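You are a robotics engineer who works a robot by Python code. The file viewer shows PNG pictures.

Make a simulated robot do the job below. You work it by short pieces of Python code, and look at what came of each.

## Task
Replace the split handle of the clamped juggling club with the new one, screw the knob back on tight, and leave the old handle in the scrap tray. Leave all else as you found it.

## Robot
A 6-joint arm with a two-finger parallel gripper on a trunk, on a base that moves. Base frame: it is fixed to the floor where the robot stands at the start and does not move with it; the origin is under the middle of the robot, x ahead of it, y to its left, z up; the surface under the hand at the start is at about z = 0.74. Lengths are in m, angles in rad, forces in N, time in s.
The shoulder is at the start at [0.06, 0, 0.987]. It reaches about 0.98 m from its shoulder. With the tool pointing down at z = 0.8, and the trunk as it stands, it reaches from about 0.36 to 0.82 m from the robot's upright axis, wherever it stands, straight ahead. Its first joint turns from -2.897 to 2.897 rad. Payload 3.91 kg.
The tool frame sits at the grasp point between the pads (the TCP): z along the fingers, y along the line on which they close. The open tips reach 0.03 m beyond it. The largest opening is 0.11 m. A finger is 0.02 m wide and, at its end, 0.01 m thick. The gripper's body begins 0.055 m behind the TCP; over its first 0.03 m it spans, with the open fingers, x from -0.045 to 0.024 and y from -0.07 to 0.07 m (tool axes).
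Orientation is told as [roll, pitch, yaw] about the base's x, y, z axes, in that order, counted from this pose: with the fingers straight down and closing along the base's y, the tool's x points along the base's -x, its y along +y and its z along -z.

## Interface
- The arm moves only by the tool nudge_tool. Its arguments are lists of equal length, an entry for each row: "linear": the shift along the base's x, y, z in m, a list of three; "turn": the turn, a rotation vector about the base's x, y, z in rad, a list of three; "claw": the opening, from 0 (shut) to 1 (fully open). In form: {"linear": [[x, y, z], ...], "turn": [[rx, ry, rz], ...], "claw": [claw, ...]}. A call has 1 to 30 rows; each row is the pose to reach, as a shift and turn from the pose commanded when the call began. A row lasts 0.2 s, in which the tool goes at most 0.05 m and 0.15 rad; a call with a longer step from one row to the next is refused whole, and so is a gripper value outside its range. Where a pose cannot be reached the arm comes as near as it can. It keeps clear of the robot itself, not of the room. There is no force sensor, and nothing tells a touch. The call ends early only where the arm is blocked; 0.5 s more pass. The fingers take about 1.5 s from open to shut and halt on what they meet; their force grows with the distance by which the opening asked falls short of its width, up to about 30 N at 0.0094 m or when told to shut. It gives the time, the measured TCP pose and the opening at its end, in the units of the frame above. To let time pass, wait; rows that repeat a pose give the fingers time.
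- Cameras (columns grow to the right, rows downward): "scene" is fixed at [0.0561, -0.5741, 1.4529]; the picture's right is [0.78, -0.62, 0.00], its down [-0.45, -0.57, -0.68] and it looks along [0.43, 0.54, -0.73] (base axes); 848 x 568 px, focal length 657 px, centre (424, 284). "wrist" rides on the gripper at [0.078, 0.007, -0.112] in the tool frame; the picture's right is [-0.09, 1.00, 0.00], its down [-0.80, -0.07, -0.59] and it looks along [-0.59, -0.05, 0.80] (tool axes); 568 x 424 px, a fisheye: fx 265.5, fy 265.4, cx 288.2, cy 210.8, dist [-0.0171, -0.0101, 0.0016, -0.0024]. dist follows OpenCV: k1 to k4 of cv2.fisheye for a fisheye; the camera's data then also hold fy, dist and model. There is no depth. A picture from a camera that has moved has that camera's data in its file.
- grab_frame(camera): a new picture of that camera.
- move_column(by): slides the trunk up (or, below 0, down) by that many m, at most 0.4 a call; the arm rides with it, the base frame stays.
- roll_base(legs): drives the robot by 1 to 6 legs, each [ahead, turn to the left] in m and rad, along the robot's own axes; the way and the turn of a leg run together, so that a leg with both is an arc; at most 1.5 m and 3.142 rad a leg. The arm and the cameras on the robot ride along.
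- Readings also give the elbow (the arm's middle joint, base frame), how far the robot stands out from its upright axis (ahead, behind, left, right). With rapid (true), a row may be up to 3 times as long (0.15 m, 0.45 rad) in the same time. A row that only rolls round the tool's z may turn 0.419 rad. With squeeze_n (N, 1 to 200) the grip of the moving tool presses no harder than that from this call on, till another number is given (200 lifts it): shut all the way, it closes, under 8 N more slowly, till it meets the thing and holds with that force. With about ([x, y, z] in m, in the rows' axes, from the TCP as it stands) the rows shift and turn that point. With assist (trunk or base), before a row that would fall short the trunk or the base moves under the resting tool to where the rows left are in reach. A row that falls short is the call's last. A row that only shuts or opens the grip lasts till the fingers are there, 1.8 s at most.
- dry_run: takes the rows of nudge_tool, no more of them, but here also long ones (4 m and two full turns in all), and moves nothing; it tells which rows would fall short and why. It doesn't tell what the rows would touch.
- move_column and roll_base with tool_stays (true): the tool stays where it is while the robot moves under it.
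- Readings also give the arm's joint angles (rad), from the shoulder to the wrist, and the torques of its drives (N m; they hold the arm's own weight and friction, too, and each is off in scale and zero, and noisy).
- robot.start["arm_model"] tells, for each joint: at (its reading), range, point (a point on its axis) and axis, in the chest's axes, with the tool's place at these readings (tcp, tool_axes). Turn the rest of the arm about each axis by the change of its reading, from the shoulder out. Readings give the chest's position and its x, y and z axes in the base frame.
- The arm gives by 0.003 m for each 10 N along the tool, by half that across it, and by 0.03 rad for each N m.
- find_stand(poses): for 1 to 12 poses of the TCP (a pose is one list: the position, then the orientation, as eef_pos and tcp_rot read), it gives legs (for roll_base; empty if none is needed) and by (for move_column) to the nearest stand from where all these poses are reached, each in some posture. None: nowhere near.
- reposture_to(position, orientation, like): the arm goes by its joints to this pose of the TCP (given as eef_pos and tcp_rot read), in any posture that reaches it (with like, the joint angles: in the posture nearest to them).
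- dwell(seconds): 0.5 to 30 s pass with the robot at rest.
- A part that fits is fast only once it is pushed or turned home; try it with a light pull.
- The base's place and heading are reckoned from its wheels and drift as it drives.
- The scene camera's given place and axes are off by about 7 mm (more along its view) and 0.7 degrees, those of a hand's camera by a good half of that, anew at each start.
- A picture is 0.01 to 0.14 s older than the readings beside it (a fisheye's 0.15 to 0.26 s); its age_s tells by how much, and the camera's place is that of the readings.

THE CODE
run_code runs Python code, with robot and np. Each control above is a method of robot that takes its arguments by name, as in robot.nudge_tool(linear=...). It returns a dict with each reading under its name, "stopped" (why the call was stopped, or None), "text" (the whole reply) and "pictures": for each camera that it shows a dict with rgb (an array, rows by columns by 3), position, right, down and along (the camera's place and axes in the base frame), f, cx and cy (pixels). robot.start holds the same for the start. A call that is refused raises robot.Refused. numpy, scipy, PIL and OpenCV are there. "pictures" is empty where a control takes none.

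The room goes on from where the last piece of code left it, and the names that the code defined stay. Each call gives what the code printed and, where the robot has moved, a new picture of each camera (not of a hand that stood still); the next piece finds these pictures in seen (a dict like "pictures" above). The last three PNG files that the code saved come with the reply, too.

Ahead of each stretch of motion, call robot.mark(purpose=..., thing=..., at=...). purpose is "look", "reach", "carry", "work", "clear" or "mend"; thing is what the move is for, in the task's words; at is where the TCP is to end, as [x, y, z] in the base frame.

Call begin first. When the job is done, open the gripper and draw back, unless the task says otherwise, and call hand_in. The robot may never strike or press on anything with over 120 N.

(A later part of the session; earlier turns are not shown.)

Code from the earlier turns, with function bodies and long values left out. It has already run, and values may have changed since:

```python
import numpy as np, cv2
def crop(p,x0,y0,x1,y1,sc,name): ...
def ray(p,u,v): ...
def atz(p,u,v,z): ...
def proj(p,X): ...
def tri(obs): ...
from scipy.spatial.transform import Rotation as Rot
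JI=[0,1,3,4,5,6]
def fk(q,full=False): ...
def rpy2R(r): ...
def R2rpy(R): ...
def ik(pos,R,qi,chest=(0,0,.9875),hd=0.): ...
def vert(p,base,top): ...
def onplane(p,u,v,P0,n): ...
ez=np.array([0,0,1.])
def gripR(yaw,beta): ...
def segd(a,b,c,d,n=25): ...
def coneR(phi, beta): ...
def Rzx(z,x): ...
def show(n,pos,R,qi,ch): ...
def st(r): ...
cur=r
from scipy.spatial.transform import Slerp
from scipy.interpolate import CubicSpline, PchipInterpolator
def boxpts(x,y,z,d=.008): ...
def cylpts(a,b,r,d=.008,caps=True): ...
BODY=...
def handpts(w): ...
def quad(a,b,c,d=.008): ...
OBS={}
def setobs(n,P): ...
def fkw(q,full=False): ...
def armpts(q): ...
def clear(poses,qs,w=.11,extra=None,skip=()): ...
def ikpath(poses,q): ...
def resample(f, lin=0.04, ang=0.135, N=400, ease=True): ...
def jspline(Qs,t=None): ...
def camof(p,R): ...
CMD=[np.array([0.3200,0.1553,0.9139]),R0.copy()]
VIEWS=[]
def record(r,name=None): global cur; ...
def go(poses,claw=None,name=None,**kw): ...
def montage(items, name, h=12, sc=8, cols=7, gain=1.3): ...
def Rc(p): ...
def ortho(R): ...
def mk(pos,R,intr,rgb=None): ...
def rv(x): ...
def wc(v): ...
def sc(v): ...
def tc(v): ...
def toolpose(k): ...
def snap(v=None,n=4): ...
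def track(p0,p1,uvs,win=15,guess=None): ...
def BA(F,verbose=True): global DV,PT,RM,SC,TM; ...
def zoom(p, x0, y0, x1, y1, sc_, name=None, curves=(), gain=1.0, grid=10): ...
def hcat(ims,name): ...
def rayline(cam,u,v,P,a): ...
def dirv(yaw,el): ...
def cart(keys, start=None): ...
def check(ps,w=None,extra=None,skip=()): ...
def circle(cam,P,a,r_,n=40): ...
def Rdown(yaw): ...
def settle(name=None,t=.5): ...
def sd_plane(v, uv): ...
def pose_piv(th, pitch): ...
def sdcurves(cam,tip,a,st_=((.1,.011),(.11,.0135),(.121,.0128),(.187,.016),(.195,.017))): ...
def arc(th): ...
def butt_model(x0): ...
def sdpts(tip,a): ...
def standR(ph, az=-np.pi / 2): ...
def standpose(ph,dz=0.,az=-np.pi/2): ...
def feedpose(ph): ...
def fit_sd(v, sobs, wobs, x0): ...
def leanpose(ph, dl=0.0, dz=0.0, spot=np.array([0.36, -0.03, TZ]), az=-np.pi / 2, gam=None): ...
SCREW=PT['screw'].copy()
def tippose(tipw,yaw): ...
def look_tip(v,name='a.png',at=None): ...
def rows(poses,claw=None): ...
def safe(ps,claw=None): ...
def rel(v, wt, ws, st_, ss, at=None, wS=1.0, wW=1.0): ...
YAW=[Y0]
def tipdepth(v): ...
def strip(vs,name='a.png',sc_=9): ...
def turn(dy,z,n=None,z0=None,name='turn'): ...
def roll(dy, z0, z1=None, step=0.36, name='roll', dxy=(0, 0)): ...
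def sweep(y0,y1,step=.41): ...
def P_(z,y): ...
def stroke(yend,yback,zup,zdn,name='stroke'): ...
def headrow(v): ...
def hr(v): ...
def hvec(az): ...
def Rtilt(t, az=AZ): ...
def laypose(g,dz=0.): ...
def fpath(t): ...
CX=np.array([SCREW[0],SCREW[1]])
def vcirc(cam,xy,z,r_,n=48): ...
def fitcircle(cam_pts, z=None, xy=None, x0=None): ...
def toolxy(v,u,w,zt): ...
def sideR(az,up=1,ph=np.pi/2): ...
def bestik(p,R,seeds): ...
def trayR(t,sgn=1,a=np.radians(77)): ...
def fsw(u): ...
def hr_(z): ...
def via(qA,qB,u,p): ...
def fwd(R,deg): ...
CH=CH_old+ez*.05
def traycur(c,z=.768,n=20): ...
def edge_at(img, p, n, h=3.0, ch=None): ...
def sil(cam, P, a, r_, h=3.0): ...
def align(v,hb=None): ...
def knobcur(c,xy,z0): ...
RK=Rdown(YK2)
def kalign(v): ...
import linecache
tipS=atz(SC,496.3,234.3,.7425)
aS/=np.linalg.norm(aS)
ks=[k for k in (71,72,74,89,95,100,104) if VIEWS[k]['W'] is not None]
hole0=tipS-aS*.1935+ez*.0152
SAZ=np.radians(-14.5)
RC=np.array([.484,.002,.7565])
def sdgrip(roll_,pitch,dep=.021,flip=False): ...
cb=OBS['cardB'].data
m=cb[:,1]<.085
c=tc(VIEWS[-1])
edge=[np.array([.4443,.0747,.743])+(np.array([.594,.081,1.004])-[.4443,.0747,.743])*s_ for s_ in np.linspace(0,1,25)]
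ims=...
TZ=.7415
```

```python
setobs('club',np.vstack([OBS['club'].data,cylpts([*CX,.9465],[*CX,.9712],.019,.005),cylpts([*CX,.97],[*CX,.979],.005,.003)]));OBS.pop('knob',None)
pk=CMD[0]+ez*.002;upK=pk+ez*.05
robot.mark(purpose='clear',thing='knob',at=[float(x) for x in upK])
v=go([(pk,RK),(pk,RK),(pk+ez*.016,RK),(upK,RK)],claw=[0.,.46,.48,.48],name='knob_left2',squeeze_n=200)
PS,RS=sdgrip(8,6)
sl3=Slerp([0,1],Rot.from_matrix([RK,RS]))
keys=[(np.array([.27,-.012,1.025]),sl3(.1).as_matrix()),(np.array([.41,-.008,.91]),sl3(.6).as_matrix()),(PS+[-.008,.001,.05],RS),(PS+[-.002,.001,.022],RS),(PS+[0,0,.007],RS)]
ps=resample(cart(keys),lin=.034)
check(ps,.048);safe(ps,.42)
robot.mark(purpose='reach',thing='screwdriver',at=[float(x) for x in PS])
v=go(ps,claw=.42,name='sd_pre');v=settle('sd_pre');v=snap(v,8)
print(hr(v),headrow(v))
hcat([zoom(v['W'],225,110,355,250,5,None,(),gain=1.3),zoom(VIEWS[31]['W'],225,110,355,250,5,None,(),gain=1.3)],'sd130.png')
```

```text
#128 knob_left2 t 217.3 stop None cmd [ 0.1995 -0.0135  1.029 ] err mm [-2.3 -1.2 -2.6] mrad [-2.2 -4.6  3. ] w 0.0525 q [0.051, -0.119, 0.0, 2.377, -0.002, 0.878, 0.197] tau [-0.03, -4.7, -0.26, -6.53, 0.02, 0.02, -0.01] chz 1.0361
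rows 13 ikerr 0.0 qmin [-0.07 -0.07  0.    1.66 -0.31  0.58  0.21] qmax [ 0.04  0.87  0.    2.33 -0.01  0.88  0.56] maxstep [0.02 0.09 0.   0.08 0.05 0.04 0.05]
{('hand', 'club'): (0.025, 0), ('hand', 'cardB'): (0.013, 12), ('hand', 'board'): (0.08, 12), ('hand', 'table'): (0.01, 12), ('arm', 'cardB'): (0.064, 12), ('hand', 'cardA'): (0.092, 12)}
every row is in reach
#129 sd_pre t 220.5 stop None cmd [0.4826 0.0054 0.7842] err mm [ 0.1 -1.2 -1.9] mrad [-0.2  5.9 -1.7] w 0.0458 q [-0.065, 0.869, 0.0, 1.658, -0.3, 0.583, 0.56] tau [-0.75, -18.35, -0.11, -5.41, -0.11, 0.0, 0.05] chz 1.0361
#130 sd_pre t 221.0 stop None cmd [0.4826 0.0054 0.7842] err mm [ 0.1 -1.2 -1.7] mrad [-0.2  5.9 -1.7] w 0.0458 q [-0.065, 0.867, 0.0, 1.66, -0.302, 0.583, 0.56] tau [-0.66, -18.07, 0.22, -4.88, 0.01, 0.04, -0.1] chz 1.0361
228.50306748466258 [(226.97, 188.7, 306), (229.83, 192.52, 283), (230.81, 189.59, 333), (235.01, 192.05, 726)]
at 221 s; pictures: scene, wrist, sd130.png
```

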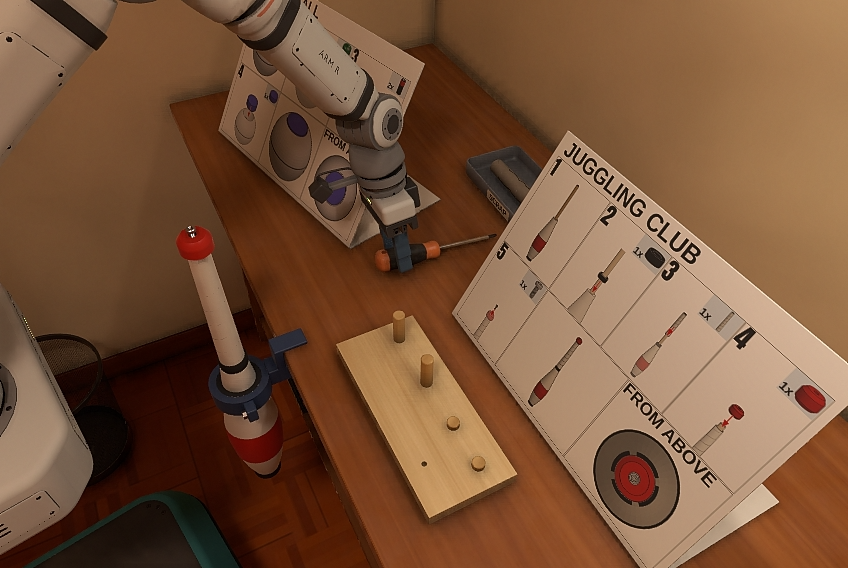

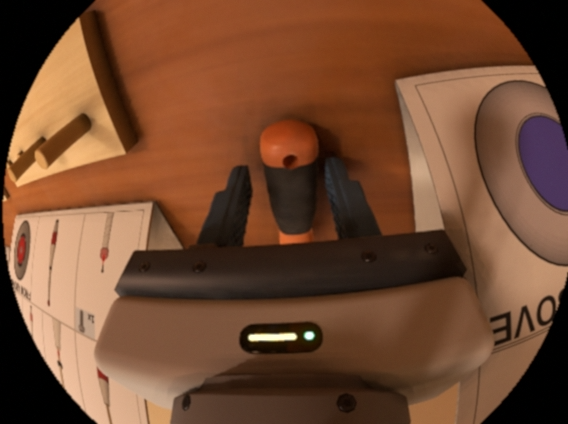

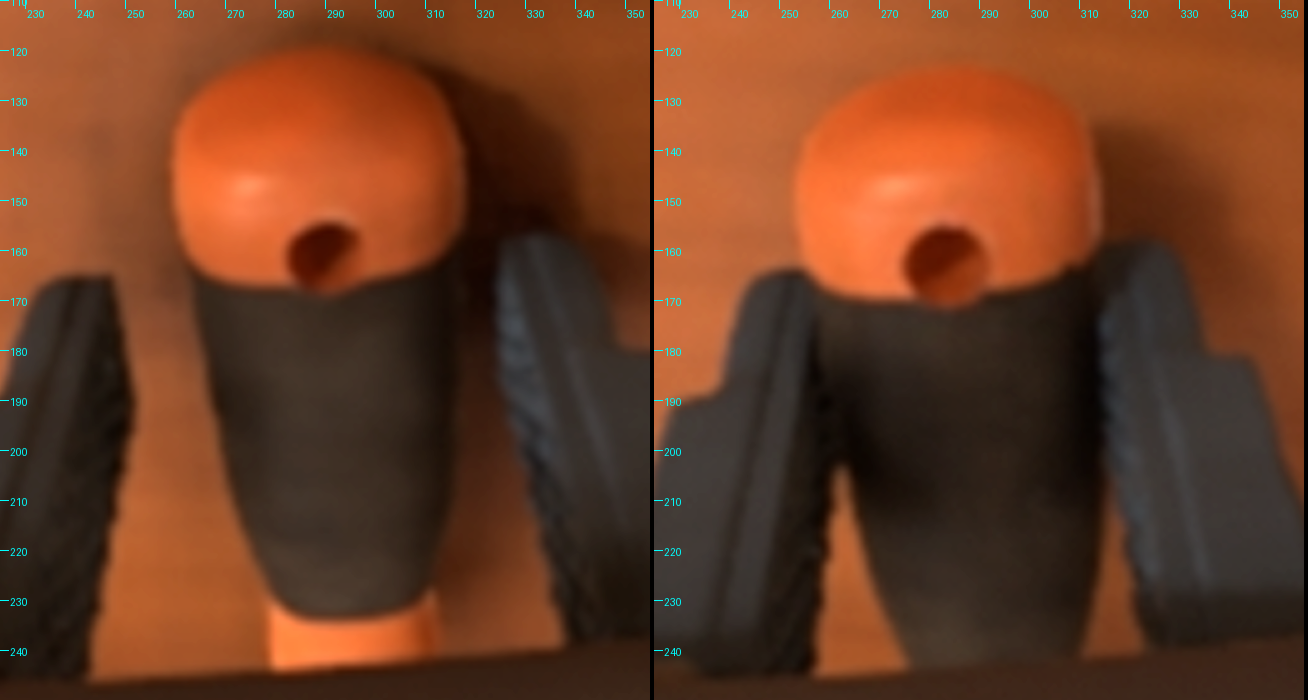

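```python
v=VIEWS[-1];p,R=v['read']
def ring_from(v,hole,a_t,zring):
    up=np.cross(a_t,[0,1,0]);up/=np.linalg.norm(up);up*=-np.sign(up[2])
    off=-a_t*.0235+up*.0152
    H=toolxy(v,*hole,zring+off[2]);return H-off
a31=np.array([-.1685,0,.0022]);a31/=np.linalg.norm(a31);print('ref',ring_from(VIEWS[31],(283.3,163.3),a31,.017))
a_t=R.T@aS;zr=(R.T@(RC-p))[2];print(a_t,R.T@(RC-p));rr=ring_from(v,(289.7,161.3),a_t,zr);print(rr)
c=tc(v)
for t_,u_l,u_r,row in ((.195,259.5,318,143),(.165,265.5,316.7,190),(.125,277.5,310.5,228)):
    P_0=rr+a_t*(.169-t_);print(t_,proj(c,P_0),(rayline(c,u_l,row,P_0*[1,0,1],a_t*[1,0,1])[0]+rayline(c,u_r,row,P_0*[1,0,1],a_t*[1,0,1])[0])/2)
print('tip in tool',R.T@(np.array([.648,-.0415,.744])-p))
hcat([zoom(VIEWS[k]['S'],172,215,217,265,10,None,(),gain=1.4,grid=5) for k in (0,71,130)],'scr130.png')
```

```text
ref [-0.0011  0.      0.017 ]
[-0.9838  0.0124  0.1789] [0.0008 0.0019 0.026 ]
[-0.      0.0033  0.026 ]
0.195 [288.5519 141.2284] -0.003097001335088033
0.165 [293.3775 182.5429] -0.0016202918563503615
0.125 [298.1143 224.3697] -0.0007118040736706051
tip in tool [-0.1668  0.0027  0.0553]
at 221 s; pictures: scr130.png
```

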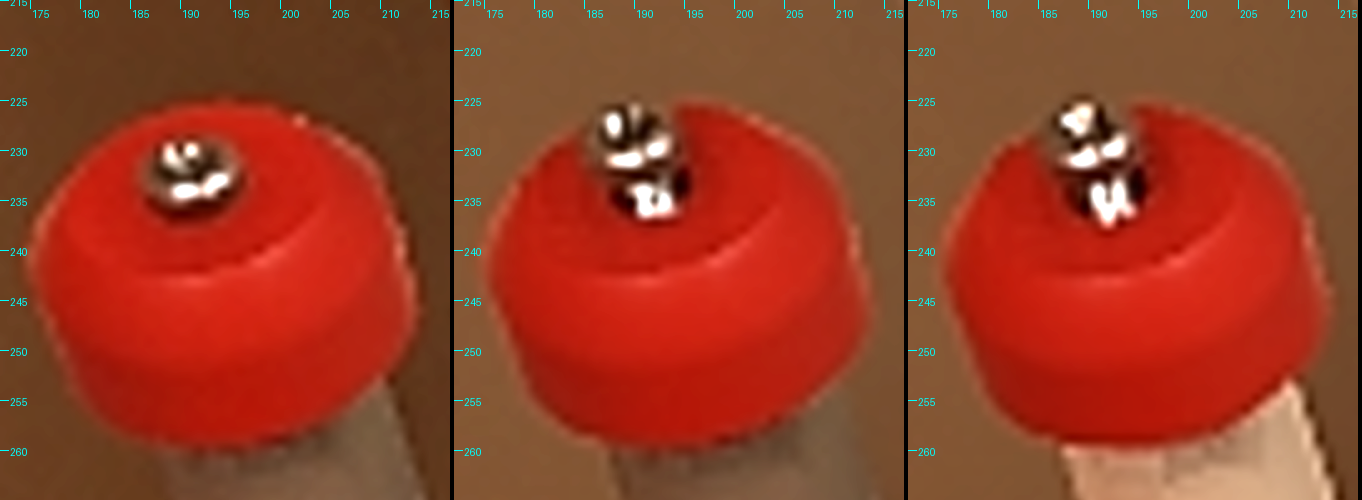

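```python
PS2=CMD[0]+RS@np.array([0,.002,.005])
v=go([((CMD[0]+PS2)/2,RS),(PS2,RS),(PS2,RS),(PS2,RS)],claw=[.41,.39,.36,0.],name='sd_grip',squeeze_n=200);v=settle('sd_grip');v=snap(v,8)
hcat([zoom(v['W'],225,110,355,250,5,None,(),gain=1.3),zoom(VIEWS[31]['W'],225,110,355,250,5,None,(),gain=1.3)],'sd132.png')
```

```text
#131 sd_grip t 222.6 stop None cmd [0.4834 0.0065 0.779 ] err mm [-0.2  0.  -1. ] mrad [-5.  -1.2  1. ] w 0.0314 q [-0.068, 0.878, 0.0, 1.658, -0.318, 0.572, 0.579] tau [0.37, -17.91, 0.65, -5.56, -0.03, -0.09, -0.04] chz 1.0361
#132 sd_grip t 223.1 stop None cmd [0.4834 0.0065 0.779 ] err mm [-0.1 -0.1 -1. ] mrad [-5.  -1.2  1. ] w 0.0314 q [-0.068, 0.878, 0.0, 1.658, -0.318, 0.572, 0.579] tau [-0.04, -17.43, 0.43, -5.67, -0.07, 0.0, 0.06] chz 1.0361
at 223 s; pictures: scene, wrist, sd132.png
```

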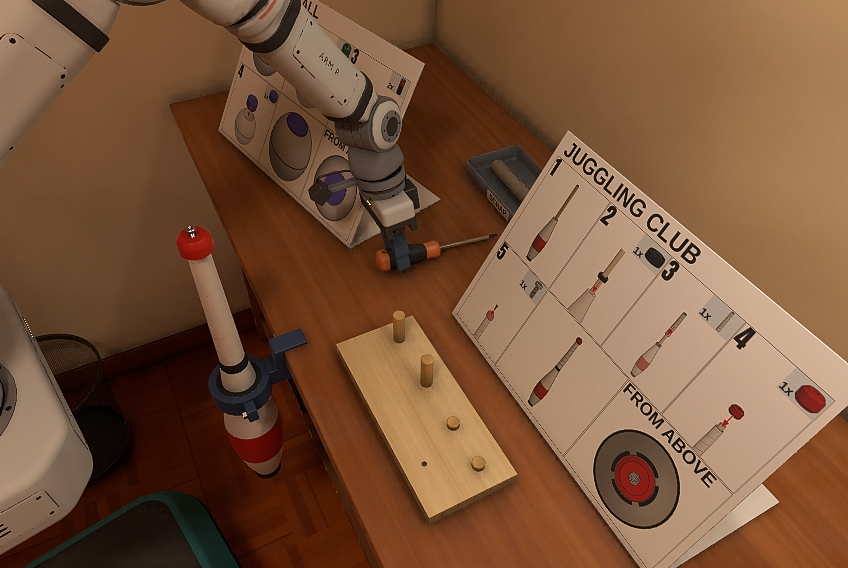

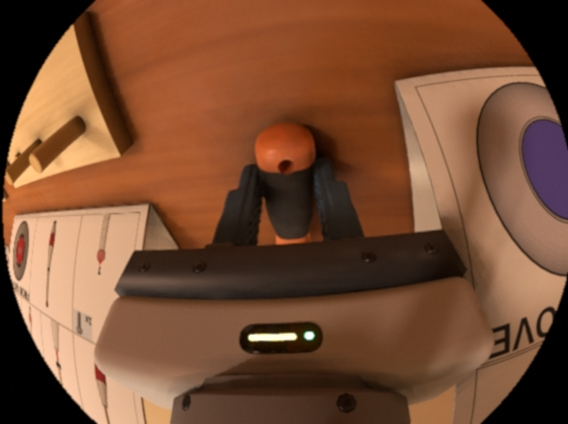

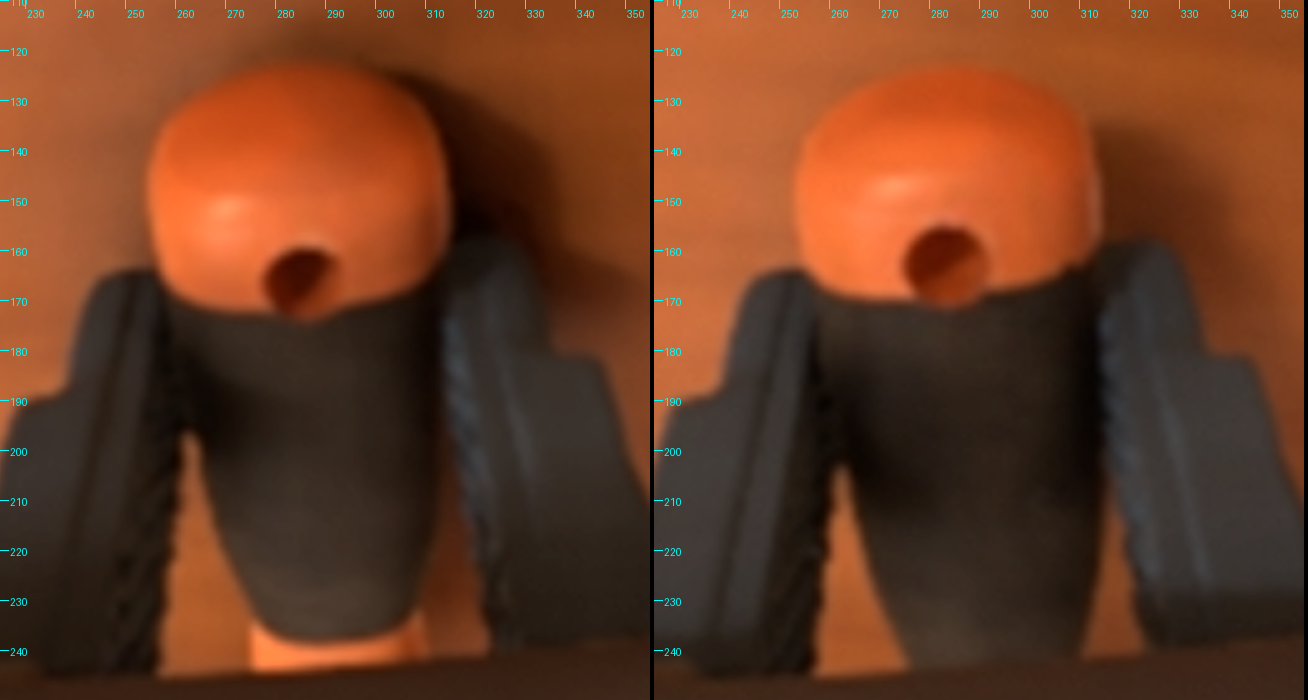

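```python
TIP=VIEWS[-1]['read'][1].T@(np.array([.648,-.0415,.744])-VIEWS[-1]['read'][0]);print(TIP)
robot.mark(purpose='carry',thing='screwdriver',at=[.36,.04,.9])
p0_=CMD[0].copy()
ps=[(p0_+d,RS) for d in ([0,0,.002],[-.001,-.001,.008],[-.004,-.003,.02],[-.008,-.005,.032])]
check(ps,.032)
v=go(ps,0.,name='sd_lift');v=settle('sd_lift');v=snap(v,8);p,R=v['read']
hcat([zoom(v['W'],225,110,355,250,4,None,(),gain=1.3),zoom(v['S'],365,190,505,275,7,None,[[proj(SC,p+R@TIP)]],gain=1.5,grid=5)],'sd134.png')
```

```text
[-0.1668 -0.0003  0.0525]
rows 4 ikerr 0.0 qmin [-0.07  0.81  0.    1.66 -0.31  0.57  0.54] qmax [-0.06  0.88  0.    1.7  -0.29  0.6   0.57] maxstep [0.   0.03 0.   0.02 0.01 0.01 0.01]
{('hand', 'board'): (0.086, 2), ('hand', 'cardB'): (0.011, 0), ('hand', 'table'): (0.008, 0), ('arm', 'cardB'): (0.061, 0), ('hand', 'cardA'): (0.099, 2)}
#133 sd_lift t 224.3 stop None cmd [0.4754 0.0015 0.811 ] err mm [-2.2 -1.2 -0.9] mrad [-5.  -1.2  1. ] w 0.0314 q [-0.059, 0.801, 0.0, 1.707, -0.304, 0.597, 0.553] tau [-0.45, -16.91, 0.17, -5.82, -0.11, 0.06, 0.1] chz 1.0361
#134 sd_lift t 224.8 stop None cmd [0.4754 0.0015 0.811 ] err mm [-2.  -1.1 -1.4] mrad [-4.5  0.8  1. ] w 0.0314 q [-0.059, 0.803, 0.0, 1.705, -0.304, 0.597, 0.555] tau [-0.52, -17.28, 0.31, -5.34, -0.06, 0.02, 0.0] chz 1.0355
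at 225 s; pictures: scene, wrist, sd134.png
```

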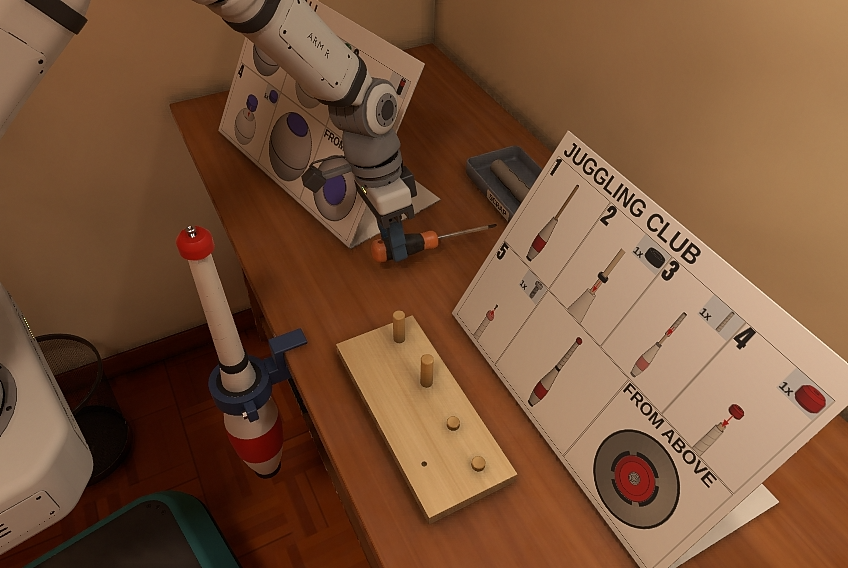

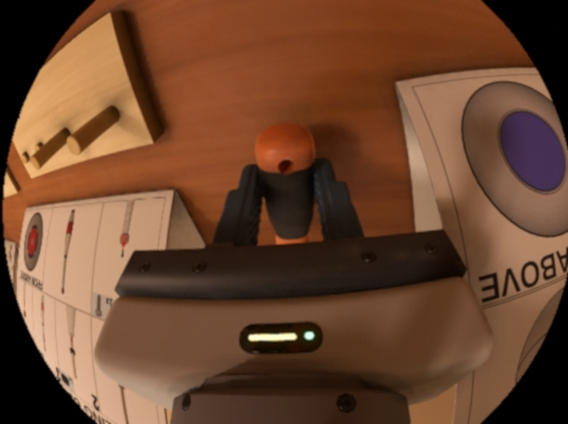

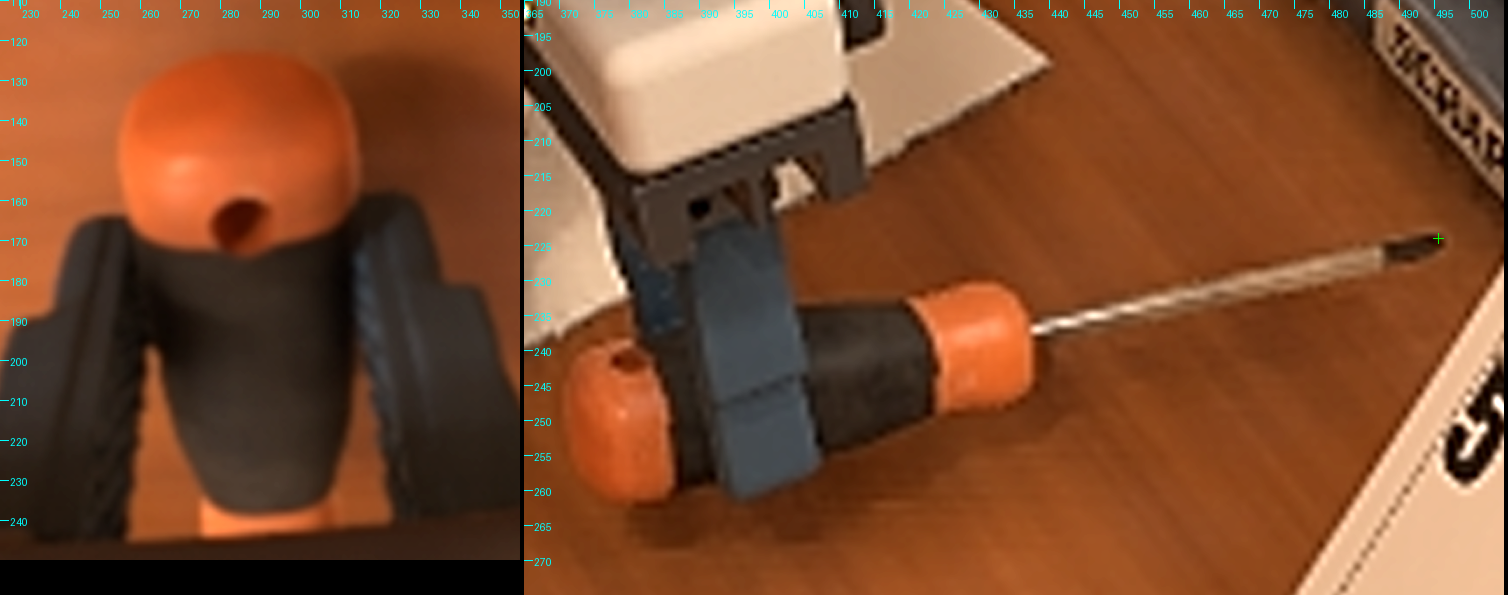

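```python
PIV=np.array([0,0,.021]);AX=(TIP-PIV)/np.linalg.norm(TIP-PIV);LL=np.linalg.norm(TIP-PIV);ph1=np.arctan2(-AX[0],AX[2]);print(np.degrees(ph1),LL)
TZ=.7415;SP=np.array([.36,-.04,TZ]);G0=np.radians(20);G1=np.radians(28)
pA,RA=leanpose(ph1,dz=.014,spot=SP,gam=G0)
qa,_=ik(CMD[0],CMD[1],cur['joint angles'],CH);qb,e=ik(pA,RA,[-.5,1,0,1.8,-1.1,1.8,-.3],CH);print(qa,qb,e)
cs=jspline([qa,qb])
tp=CubicSpline([0,.5,1],[CMD[0]+CMD[1]@TIP,[.51,-.04,.80],pA+RA@TIP],bc_type='natural')
def fpath(t):
    R=fkw(cs(t))[1];return tp(t)-R@TIP,R
psU=resample(fpath,ang=.14,lin=.035)+[leanpose(ph1,dz=d,spot=SP,gam=G0) for d in (.006,.002)]
Q=check(psU,.032,sdpts(TIP,AX));print(np.c_[[p for p,R in psU],[p+R@TIP for p,R in psU]].round(3));safe(psU,0.)
def swiv(u,phe=np.radians(3.5)):
    ph=ph1+(phe-ph1)*u;g=G0+(G1-G0)*min(1,u/.12)
    return leanpose(ph,spot=SP+[0,.010*u,0],gam=g)
psV=[swiv(0.)]+resample(swiv,ang=.12,lin=.012)
Q2,E=ikpath(psV,Q[-1]);print(len(psV),E.max(),Q2[:,JI].round(2),clear(psV,Q2,.032))
```

```text
79.2938182665319 0.16973840643438548
[-0.059   0.8053  0.      1.6973 -0.2937  0.6018  0.5444] [-0.4786  1.0215  0.      1.7759 -1.1679  1.8813 -0.3202] 3.564953545885721e-08
rows 20 ikerr 0.0 qmin [-0.48  0.72  0.    1.63 -1.17  0.65 -0.33] qmax [-0.05  1.05  0.    1.78 -0.31  1.88  0.5 ] maxstep [0.05 0.06 0.   0.03 0.06 0.1  0.09]
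{('hand', 'board'): (0.046, 17), ('hand', 'cardA'): (0.078, 3), ('hand', 'cardB'): (0.029, 0), ('hand', 'table'): (0.004, 19), ('hand', 'tray'): (0.053, 0), ('arm', 'cardB'): (0.062, 19), ('arm', 'table'): (0.071, 19)}
[[ 0.468 -0.005  0.819  0.633 -0.046  0.779]
 [ 0.456 -0.017  0.836  0.62  -0.045  0.783]
 [ 0.445 -0.028  0.853  0.606 -0.044  0.787]
 [ 0.437 -0.037  0.87   0.593 -0.043  0.791]
 [ 0.43  -0.045  0.886  0.579 -0.043  0.794]
 [ 0.425 -0.051  0.902  0.564 -0.042  0.797]
 [ 0.421 -0.055  0.917  0.549 -0.041  0.799]
 [ 0.418 -0.057  0.93   0.534 -0.041  0.8  ]
 [ 0.416 -0.056  0.941  0.519 -0.04   0.8  ]
 [ 0.414 -0.053  0.949  0.502 -0.04   0.799]
 [ 0.411 -0.047  0.955  0.486 -0.04   0.797]
 [ 0.408 -0.039  0.957  0.468 -0.039  0.793]
 [ 0.403 -0.029  0.956  0.45  -0.039  0.788]
 [ 0.398 -0.016  0.952  0.431 -0.039  0.782]
 [ 0.39  -0.002  0.945  0.412 -0.04   0.775]
 [ 0.38   0.014  0.934  0.392 -0.04   0.768]
 [ 0.367  0.03   0.92   0.371 -0.04   0.76 ]
 [ 0.36   0.039  0.912  0.36  -0.04   0.756]
 [ 0.36   0.039  0.904  0.36  -0.04   0.748]
 [ 0.36   0.039  0.9    0.36  -0.04   0.744]]
every row is in reach
14 1.4600469032367284e-08 [[-0.48  1.05  1.76 -1.16  1.88 -0.3 ]
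 [-0.49  1.06  1.75 -1.15  1.88 -0.31]
 [-0.51  1.07  1.73 -1.14  1.88 -0.31]
 [-0.52  1.05  1.72 -1.11  1.84 -0.33]
 [-0.52  1.    1.75 -1.07  1.75 -0.35]
 [-0.52  0.94  1.77 -1.04  1.65 -0.37]
 [-0.51  0.88  1.8  -1.    1.56 -0.4 ]
 [-0.5   0.82  1.82 -0.96  1.46 -0.43]
 [-0.49  0.77  1.85 -0.92  1.37 -0.47]
 [-0.46  0.71  1.87 -0.87  1.27 -0.52]
 [-0.44  0.66  1.9  -0.82  1.18 -0.57]
 [-0.4   0.61  1.92 -0.76  1.09 -0.63]
 [-0.37  0.57  1.94 -0.69  1.   -0.71]
 [-0.35  0.55  1.95 -0.65  0.95 -0.76]] {('hand', 'cardB'): (0.081, 2), ('hand', 'table'): (0.08, 2), ('arm', 'cardB'): (0.059, 2), ('arm', 'table'): (0.065, 2)}
at 225 s; pictures: scene, wrist
```

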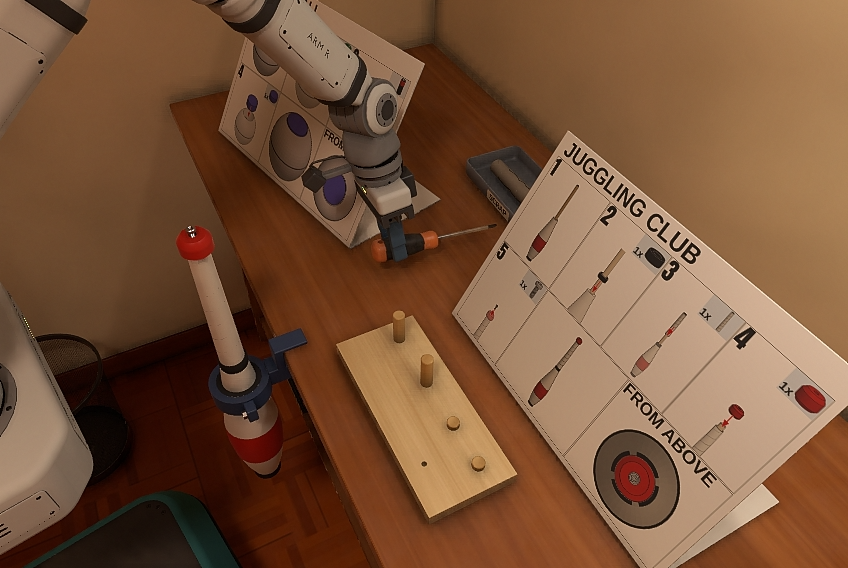

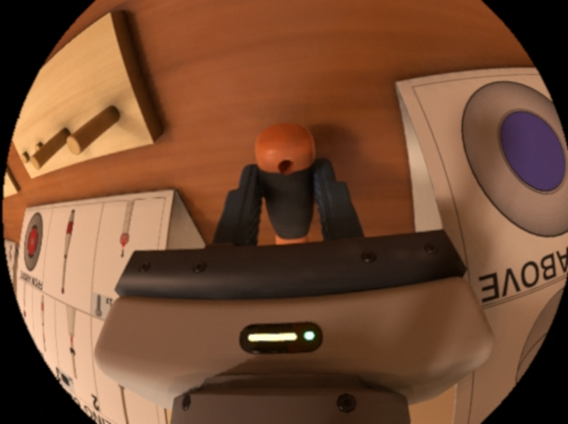

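```python
robot.mark(purpose='carry',thing='screwdriver',at=[float(x) for x in psU[-1][0]])
v=go(psU,0.,name='sd_stand')
assert abs(v['w']-.0314)<.0008
robot.mark(purpose='work',thing='screwdriver',at=[float(x) for x in psV[-1][0]])
safe(psV,0.)
v=go(psV,0.,name='sd_swiv',squeeze_n=6);v=settle('sd_swiv');v=snap(v,8);p,R=v['read']
a_=np.array([-np.sin(np.radians(3.5)),0,np.cos(np.radians(3.5))]);T_=PIV+a_*LL
hcat([zoom(v['W'],235,85,345,250,5,None,sdcurves(tc(v),T_,a_),gain=1.3),zoom(v['S'],260,150,380,340,4.4,None,sdcurves(SC,p+R@T_,R@a_),gain=1.5)],'sd137.png')
```

```text
#135 sd_stand t 229.1 stop None cmd [0.36   0.0388 0.8996] err mm [-0.4 -3.  -0.8] mrad [-3.6  1.4 -0.7] w 0.0314 q [-0.476, 1.047, 0.0, 1.768, -1.168, 1.874, -0.304] tau [-0.65, -17.54, 0.44, -2.77, -0.12, 0.92, 0.1] chz 1.0355
every row is in reach
#136 sd_swiv t 232.3 stop None cmd [0.36   0.0607 0.9093] err mm [ 0.2 -0.5 -0.6] mrad [-2.2 -2.6  1.8] w 0.0318 q [-0.346, 0.546, 0.0, 1.957, -0.651, 0.951, -0.756] tau [-0.55, -14.28, 0.31, -4.71, -0.19, 0.21, 0.1] chz 1.0355
#137 sd_swiv t 232.8 stop None cmd [0.36   0.0607 0.9093] err mm [ 0.  -0.5 -0.6] mrad [-2.2 -2.6  1.8] w 0.0319 q [-0.347, 0.546, 0.0, 1.957, -0.653, 0.951, -0.756] tau [0.61, -14.24, 0.72, -4.72, -0.23, 0.33, 0.02] chz 1.0355
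at 233 s; pictures: scene, wrist, sd137.png
```

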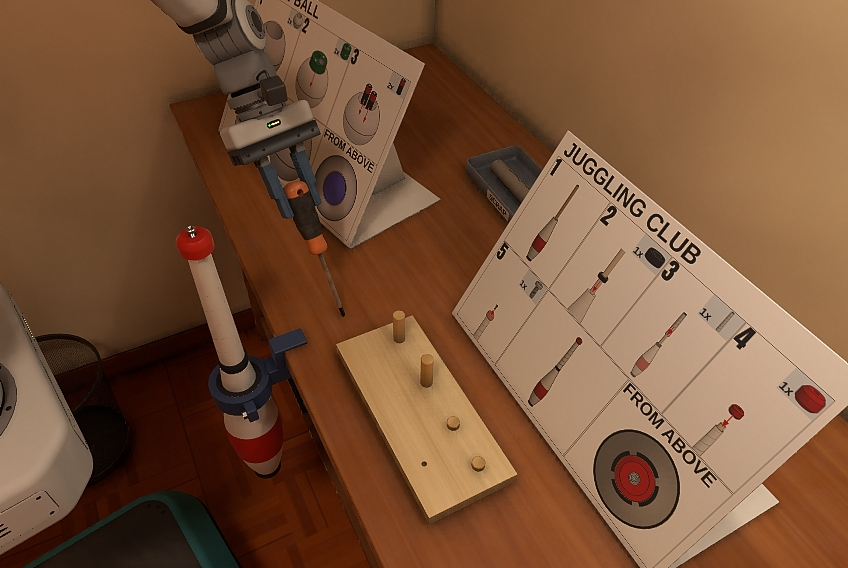

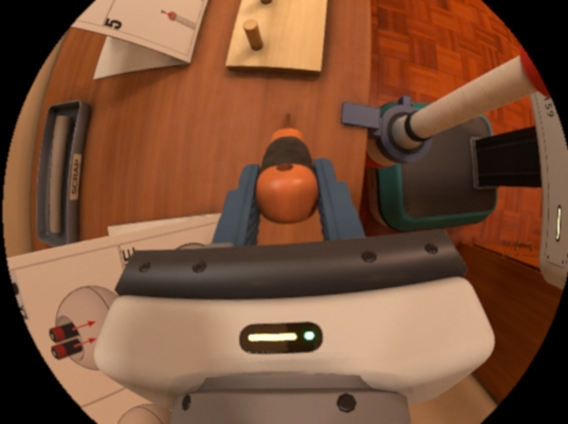

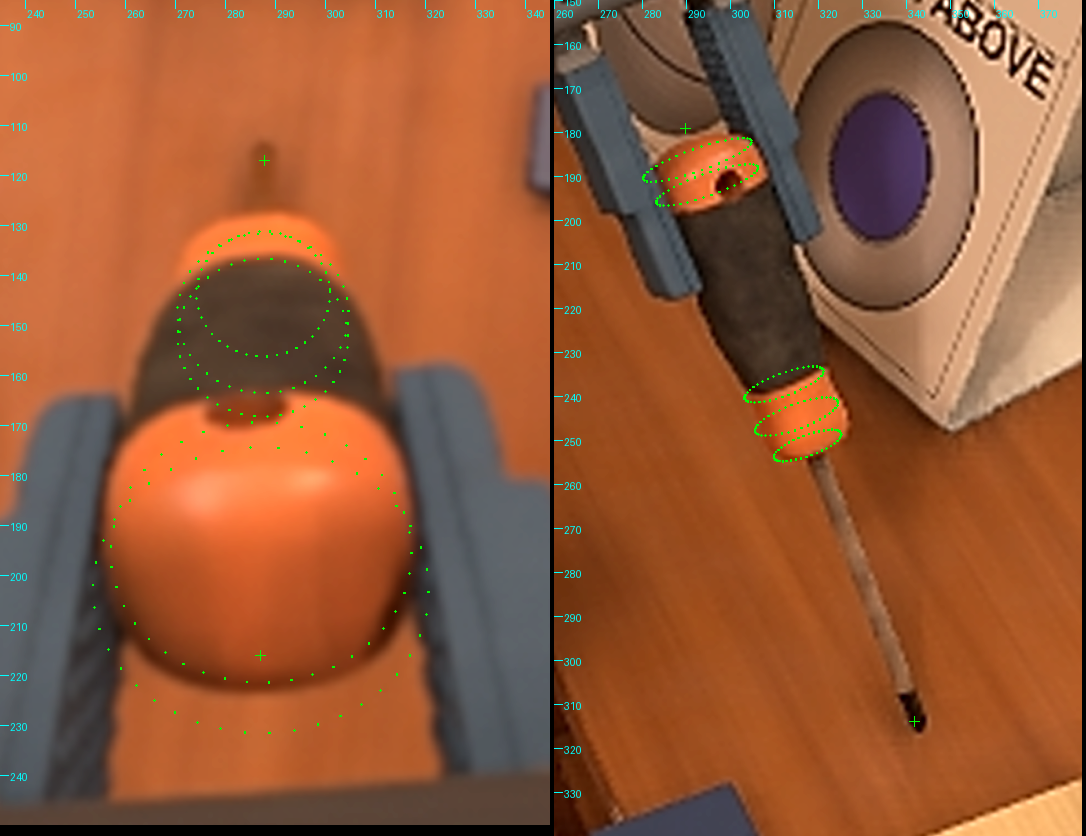

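```python
v=VIEWS[-1]
montage([('tipS',v['S'],343.2,316.2),('holeS',v['S'],299.5,191.4),('sh',v['S'],320.3,255.5),('tipW',v['W'],287.7,113.8),('holeW',v['W'],284.3,166.5),('tipW41',VIEWS[41]['W'],286.6,112)],'m137.png',h=12,sc=10,cols=6,gain=1.4)
P,a_,cS,cw=fit_sd(v,[('tip',343.2,316.2),('ax',320.3,255.5),('hole',-1,299.5,191.4)],[('tip',287.7,113.8),('hole',-1,284.3,166.5)],[-.005,0,.192,.03,0])
print(v['read'][0]+v['read'][1]@P)
print([proj(tc(v),[x,0,P[2]]) for x in (-.004,0,.004)])
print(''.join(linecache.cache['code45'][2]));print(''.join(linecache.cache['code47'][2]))
```

```text
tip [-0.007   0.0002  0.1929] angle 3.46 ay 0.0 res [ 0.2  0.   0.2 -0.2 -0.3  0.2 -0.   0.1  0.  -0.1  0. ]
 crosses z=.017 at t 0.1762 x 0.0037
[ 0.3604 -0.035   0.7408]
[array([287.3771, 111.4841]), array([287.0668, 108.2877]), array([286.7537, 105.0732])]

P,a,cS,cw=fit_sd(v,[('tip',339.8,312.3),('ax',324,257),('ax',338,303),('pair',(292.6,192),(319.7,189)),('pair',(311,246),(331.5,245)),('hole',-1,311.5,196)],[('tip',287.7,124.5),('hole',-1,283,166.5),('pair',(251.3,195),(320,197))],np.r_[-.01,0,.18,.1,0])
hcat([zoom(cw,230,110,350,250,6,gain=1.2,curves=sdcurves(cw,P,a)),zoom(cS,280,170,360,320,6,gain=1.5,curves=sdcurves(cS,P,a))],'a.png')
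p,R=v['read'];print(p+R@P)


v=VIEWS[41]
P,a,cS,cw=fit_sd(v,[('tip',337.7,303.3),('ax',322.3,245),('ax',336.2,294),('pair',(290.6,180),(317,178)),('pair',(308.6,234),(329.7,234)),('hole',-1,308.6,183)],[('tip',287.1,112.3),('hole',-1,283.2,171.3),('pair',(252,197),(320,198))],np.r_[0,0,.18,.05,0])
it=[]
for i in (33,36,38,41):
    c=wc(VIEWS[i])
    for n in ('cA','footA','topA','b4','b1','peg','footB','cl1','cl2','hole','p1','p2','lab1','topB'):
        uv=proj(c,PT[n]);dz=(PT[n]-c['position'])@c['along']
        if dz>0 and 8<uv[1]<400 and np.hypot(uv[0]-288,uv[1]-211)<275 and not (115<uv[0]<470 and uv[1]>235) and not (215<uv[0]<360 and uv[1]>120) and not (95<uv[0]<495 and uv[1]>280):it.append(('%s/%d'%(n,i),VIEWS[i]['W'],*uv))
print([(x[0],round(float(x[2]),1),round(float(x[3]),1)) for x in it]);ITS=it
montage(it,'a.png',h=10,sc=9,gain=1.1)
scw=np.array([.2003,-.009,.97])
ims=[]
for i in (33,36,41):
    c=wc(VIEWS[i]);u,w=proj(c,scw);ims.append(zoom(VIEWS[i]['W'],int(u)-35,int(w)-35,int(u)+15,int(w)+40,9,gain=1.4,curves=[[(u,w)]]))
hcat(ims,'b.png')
at 233 s; pictures: m137.png
```

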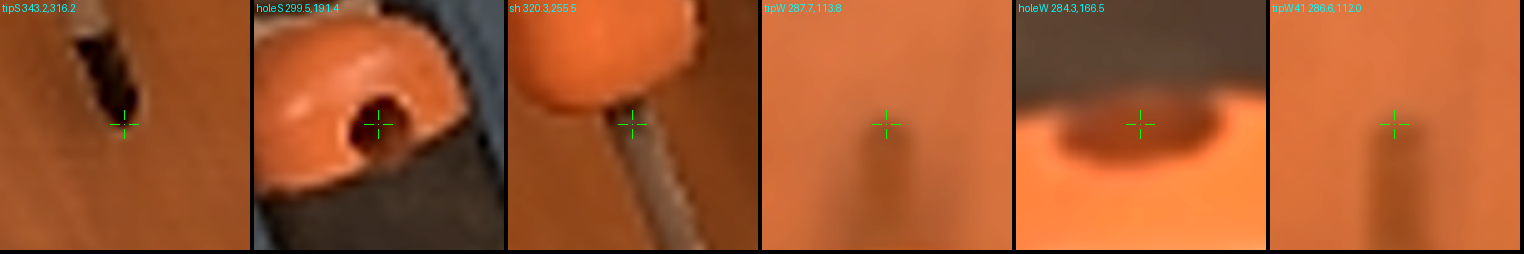

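```python
ring=np.array([.0032,0,.024]);pr=CMD[0]+CMD[1]@ring;h0=np.degrees(np.arccos(-CMD[1][2,2]));print(h0)
ps=[]
for dg in (1.0,2.0):
    R=standR(np.radians(h0-dg));ps.append((pr-R@ring,R))
v=go(ps,0.,'sd_swiv2');v=settle('sd_swiv2');v=snap(v,10)
montage([('tipS',v['S'],343.2,316.2),('holeS',v['S'],299.5,191.4),('sh',v['S'],320.3,255.5),('tipW',v['W'],287.2,109.1),('holeW',v['W'],284.3,166.5),('tipW137',VIEWS[137]['W'],287.7,113.8)],'m139.png',h=12,sc=10,cols=6,gain=1.4)
```

```text
31.499999999999993
#138 sd_swiv2 t 233.5 stop None cmd [0.36   0.06   0.9098] err mm [ 0.6 -0.3 -0.7] mrad [0.9 1.7 5.2] w 0.0316 q [-0.332, 0.536, 0.0, 1.96, -0.62, 0.927, -0.794] tau [0.19, -13.54, 0.6, -4.23, -0.13, 0.32, -0.01] chz 1.0355
#139 sd_swiv2 t 234.0 stop None cmd [0.36   0.06   0.9098] err mm [ 0.6 -0.7 -0.9] mrad [2.9 1.7 4.2] w 0.0317 q [-0.332, 0.536, 0.0, 1.96, -0.618, 0.925, -0.796] tau [0.1, -13.42, 0.09, -5.03, -0.19, 0.36, -0.01] chz 1.0355
at 234 s; pictures: scene, wrist, m139.png
```

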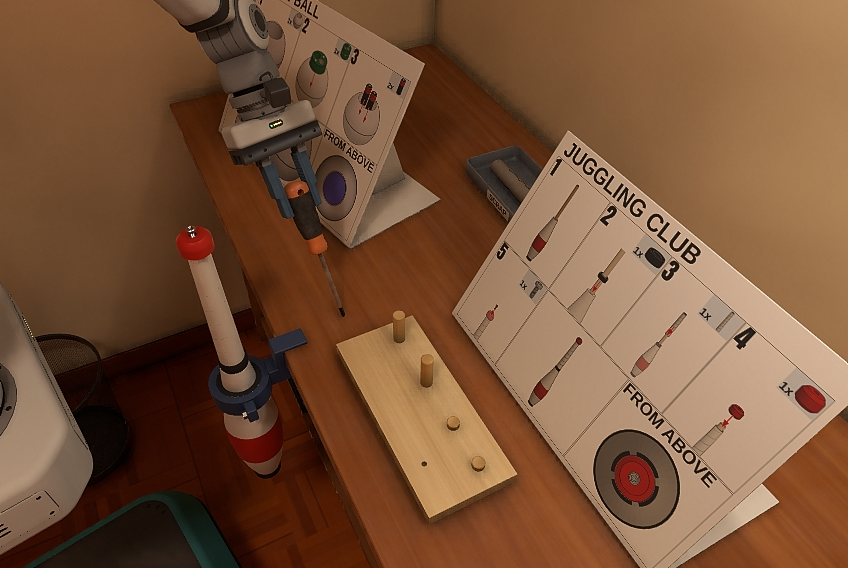

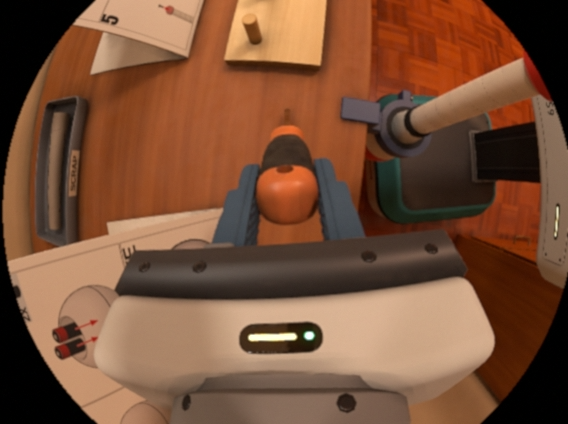

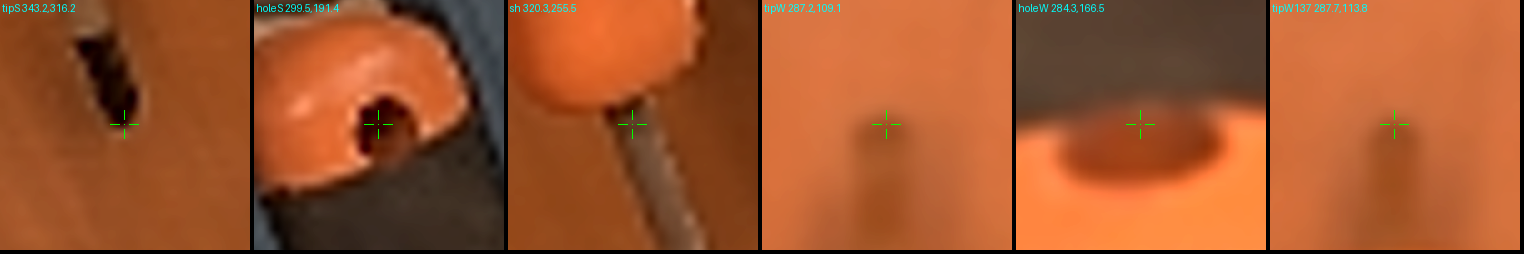

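```python
TIP=np.array([0.,-.0003,.193]);AX=np.array([-.019,0,1.])
p0_,R_0=CMD[0].copy(),CMD[1].copy();t0_=p0_+R_0@TIP
Y0=2.86;Rf=Rdown(Y0);sl4=Slerp([0,1],Rot.from_matrix([R_0,Rf]))
HEAD=SCREW+[0,0,.0043];tf=HEAD+[0,.001,.010]
tp=PchipInterpolator([0,.3,.72,.92,1],[t0_+[0,0,.02],[.335,-.03,.86],[.245,-.018,.995],[.203,-.014,1.002],tf])
def fp(u):
    R=sl4(min(1,u/.92)).as_matrix();return tp(u)-R@TIP,R
ps=[(p0_+ez*d,R_0) for d in (.0003,.0008,.006,.02)]+resample(fp,lin=.032,ang=.13)
Q=check(ps,.032,sdpts(TIP,AX));print(np.array([p+R@TIP for p,R in ps]).round(3));safe(ps,0.)
robot.mark(purpose='carry',thing='screwdriver',at=[float(x) for x in ps[-1][0]])
v=go(ps,0.,'over_screw',squeeze_n=200);v=settle('over_screw');v=snap(v,10);YAW[0]=Y0
look_tip(v,'lt141.png',HEAD)
```

```text
rows 18 ikerr 0.0 qmin [-0.33 -0.26  0.    1.95 -0.62  0.93 -2.91] qmax [ 0.05  0.54  0.    2.06 -0.    1.38 -0.79] maxstep [0.05 0.09 0.   0.04 0.06 0.06 0.18]
{('hand', 'board'): (0.052, 3), ('hand', 'table'): (0.002, 0), ('hand', 'club'): (0.01, 17)}
[[ 0.36  -0.035  0.742]
 [ 0.36  -0.035  0.743]
 [ 0.36  -0.035  0.748]
 [ 0.36  -0.035  0.762]
 [ 0.359 -0.035  0.774]
 [ 0.354 -0.033  0.799]
 [ 0.347 -0.032  0.824]
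 [ 0.339 -0.031  0.848]
 [ 0.33  -0.029  0.873]
 [ 0.319 -0.027  0.897]
 [ 0.306 -0.026  0.922]
 [ 0.292 -0.024  0.947]
 [ 0.275 -0.022  0.97 ]
 [ 0.256 -0.019  0.99 ]
 [ 0.237 -0.017  0.997]
 [ 0.216 -0.015  1.001]
 [ 0.203 -0.014  1.002]
 [ 0.2   -0.014  0.989]]
every row is in reach
#140 over_screw t 237.9 stop None cmd [ 0.1997 -0.0138  1.1815] err mm [-1.1 -1.8 -0.7] mrad [0.1 4.1 2. ] w 0.031 q [0.051, -0.26, 0.0, 2.061, -0.002, 1.346, -2.911] tau [-0.43, -3.61, 0.21, -7.97, -0.01, 0.07, 0.09] chz 1.0355
#141 over_screw t 238.4 stop None cmd [ 0.1997 -0.0138  1.1815] err mm [-1.3 -1.7 -0.3] mrad [0.2 4.1 0. ] w 0.031 q [0.051, -0.26, 0.0, 2.059, -0.002, 1.346, -2.911] tau [-0.38, -4.22, 0.3, -7.84, 0.0, 0.03, 0.0] chz 1.0355
pred tip W [286.8105 108.2923] screw W [285.6611 104.9349] tip S [186.2988 223.0144] screw S [190.1802 228.7273]
at 238 s; pictures: scene, wrist, lt141.png
```

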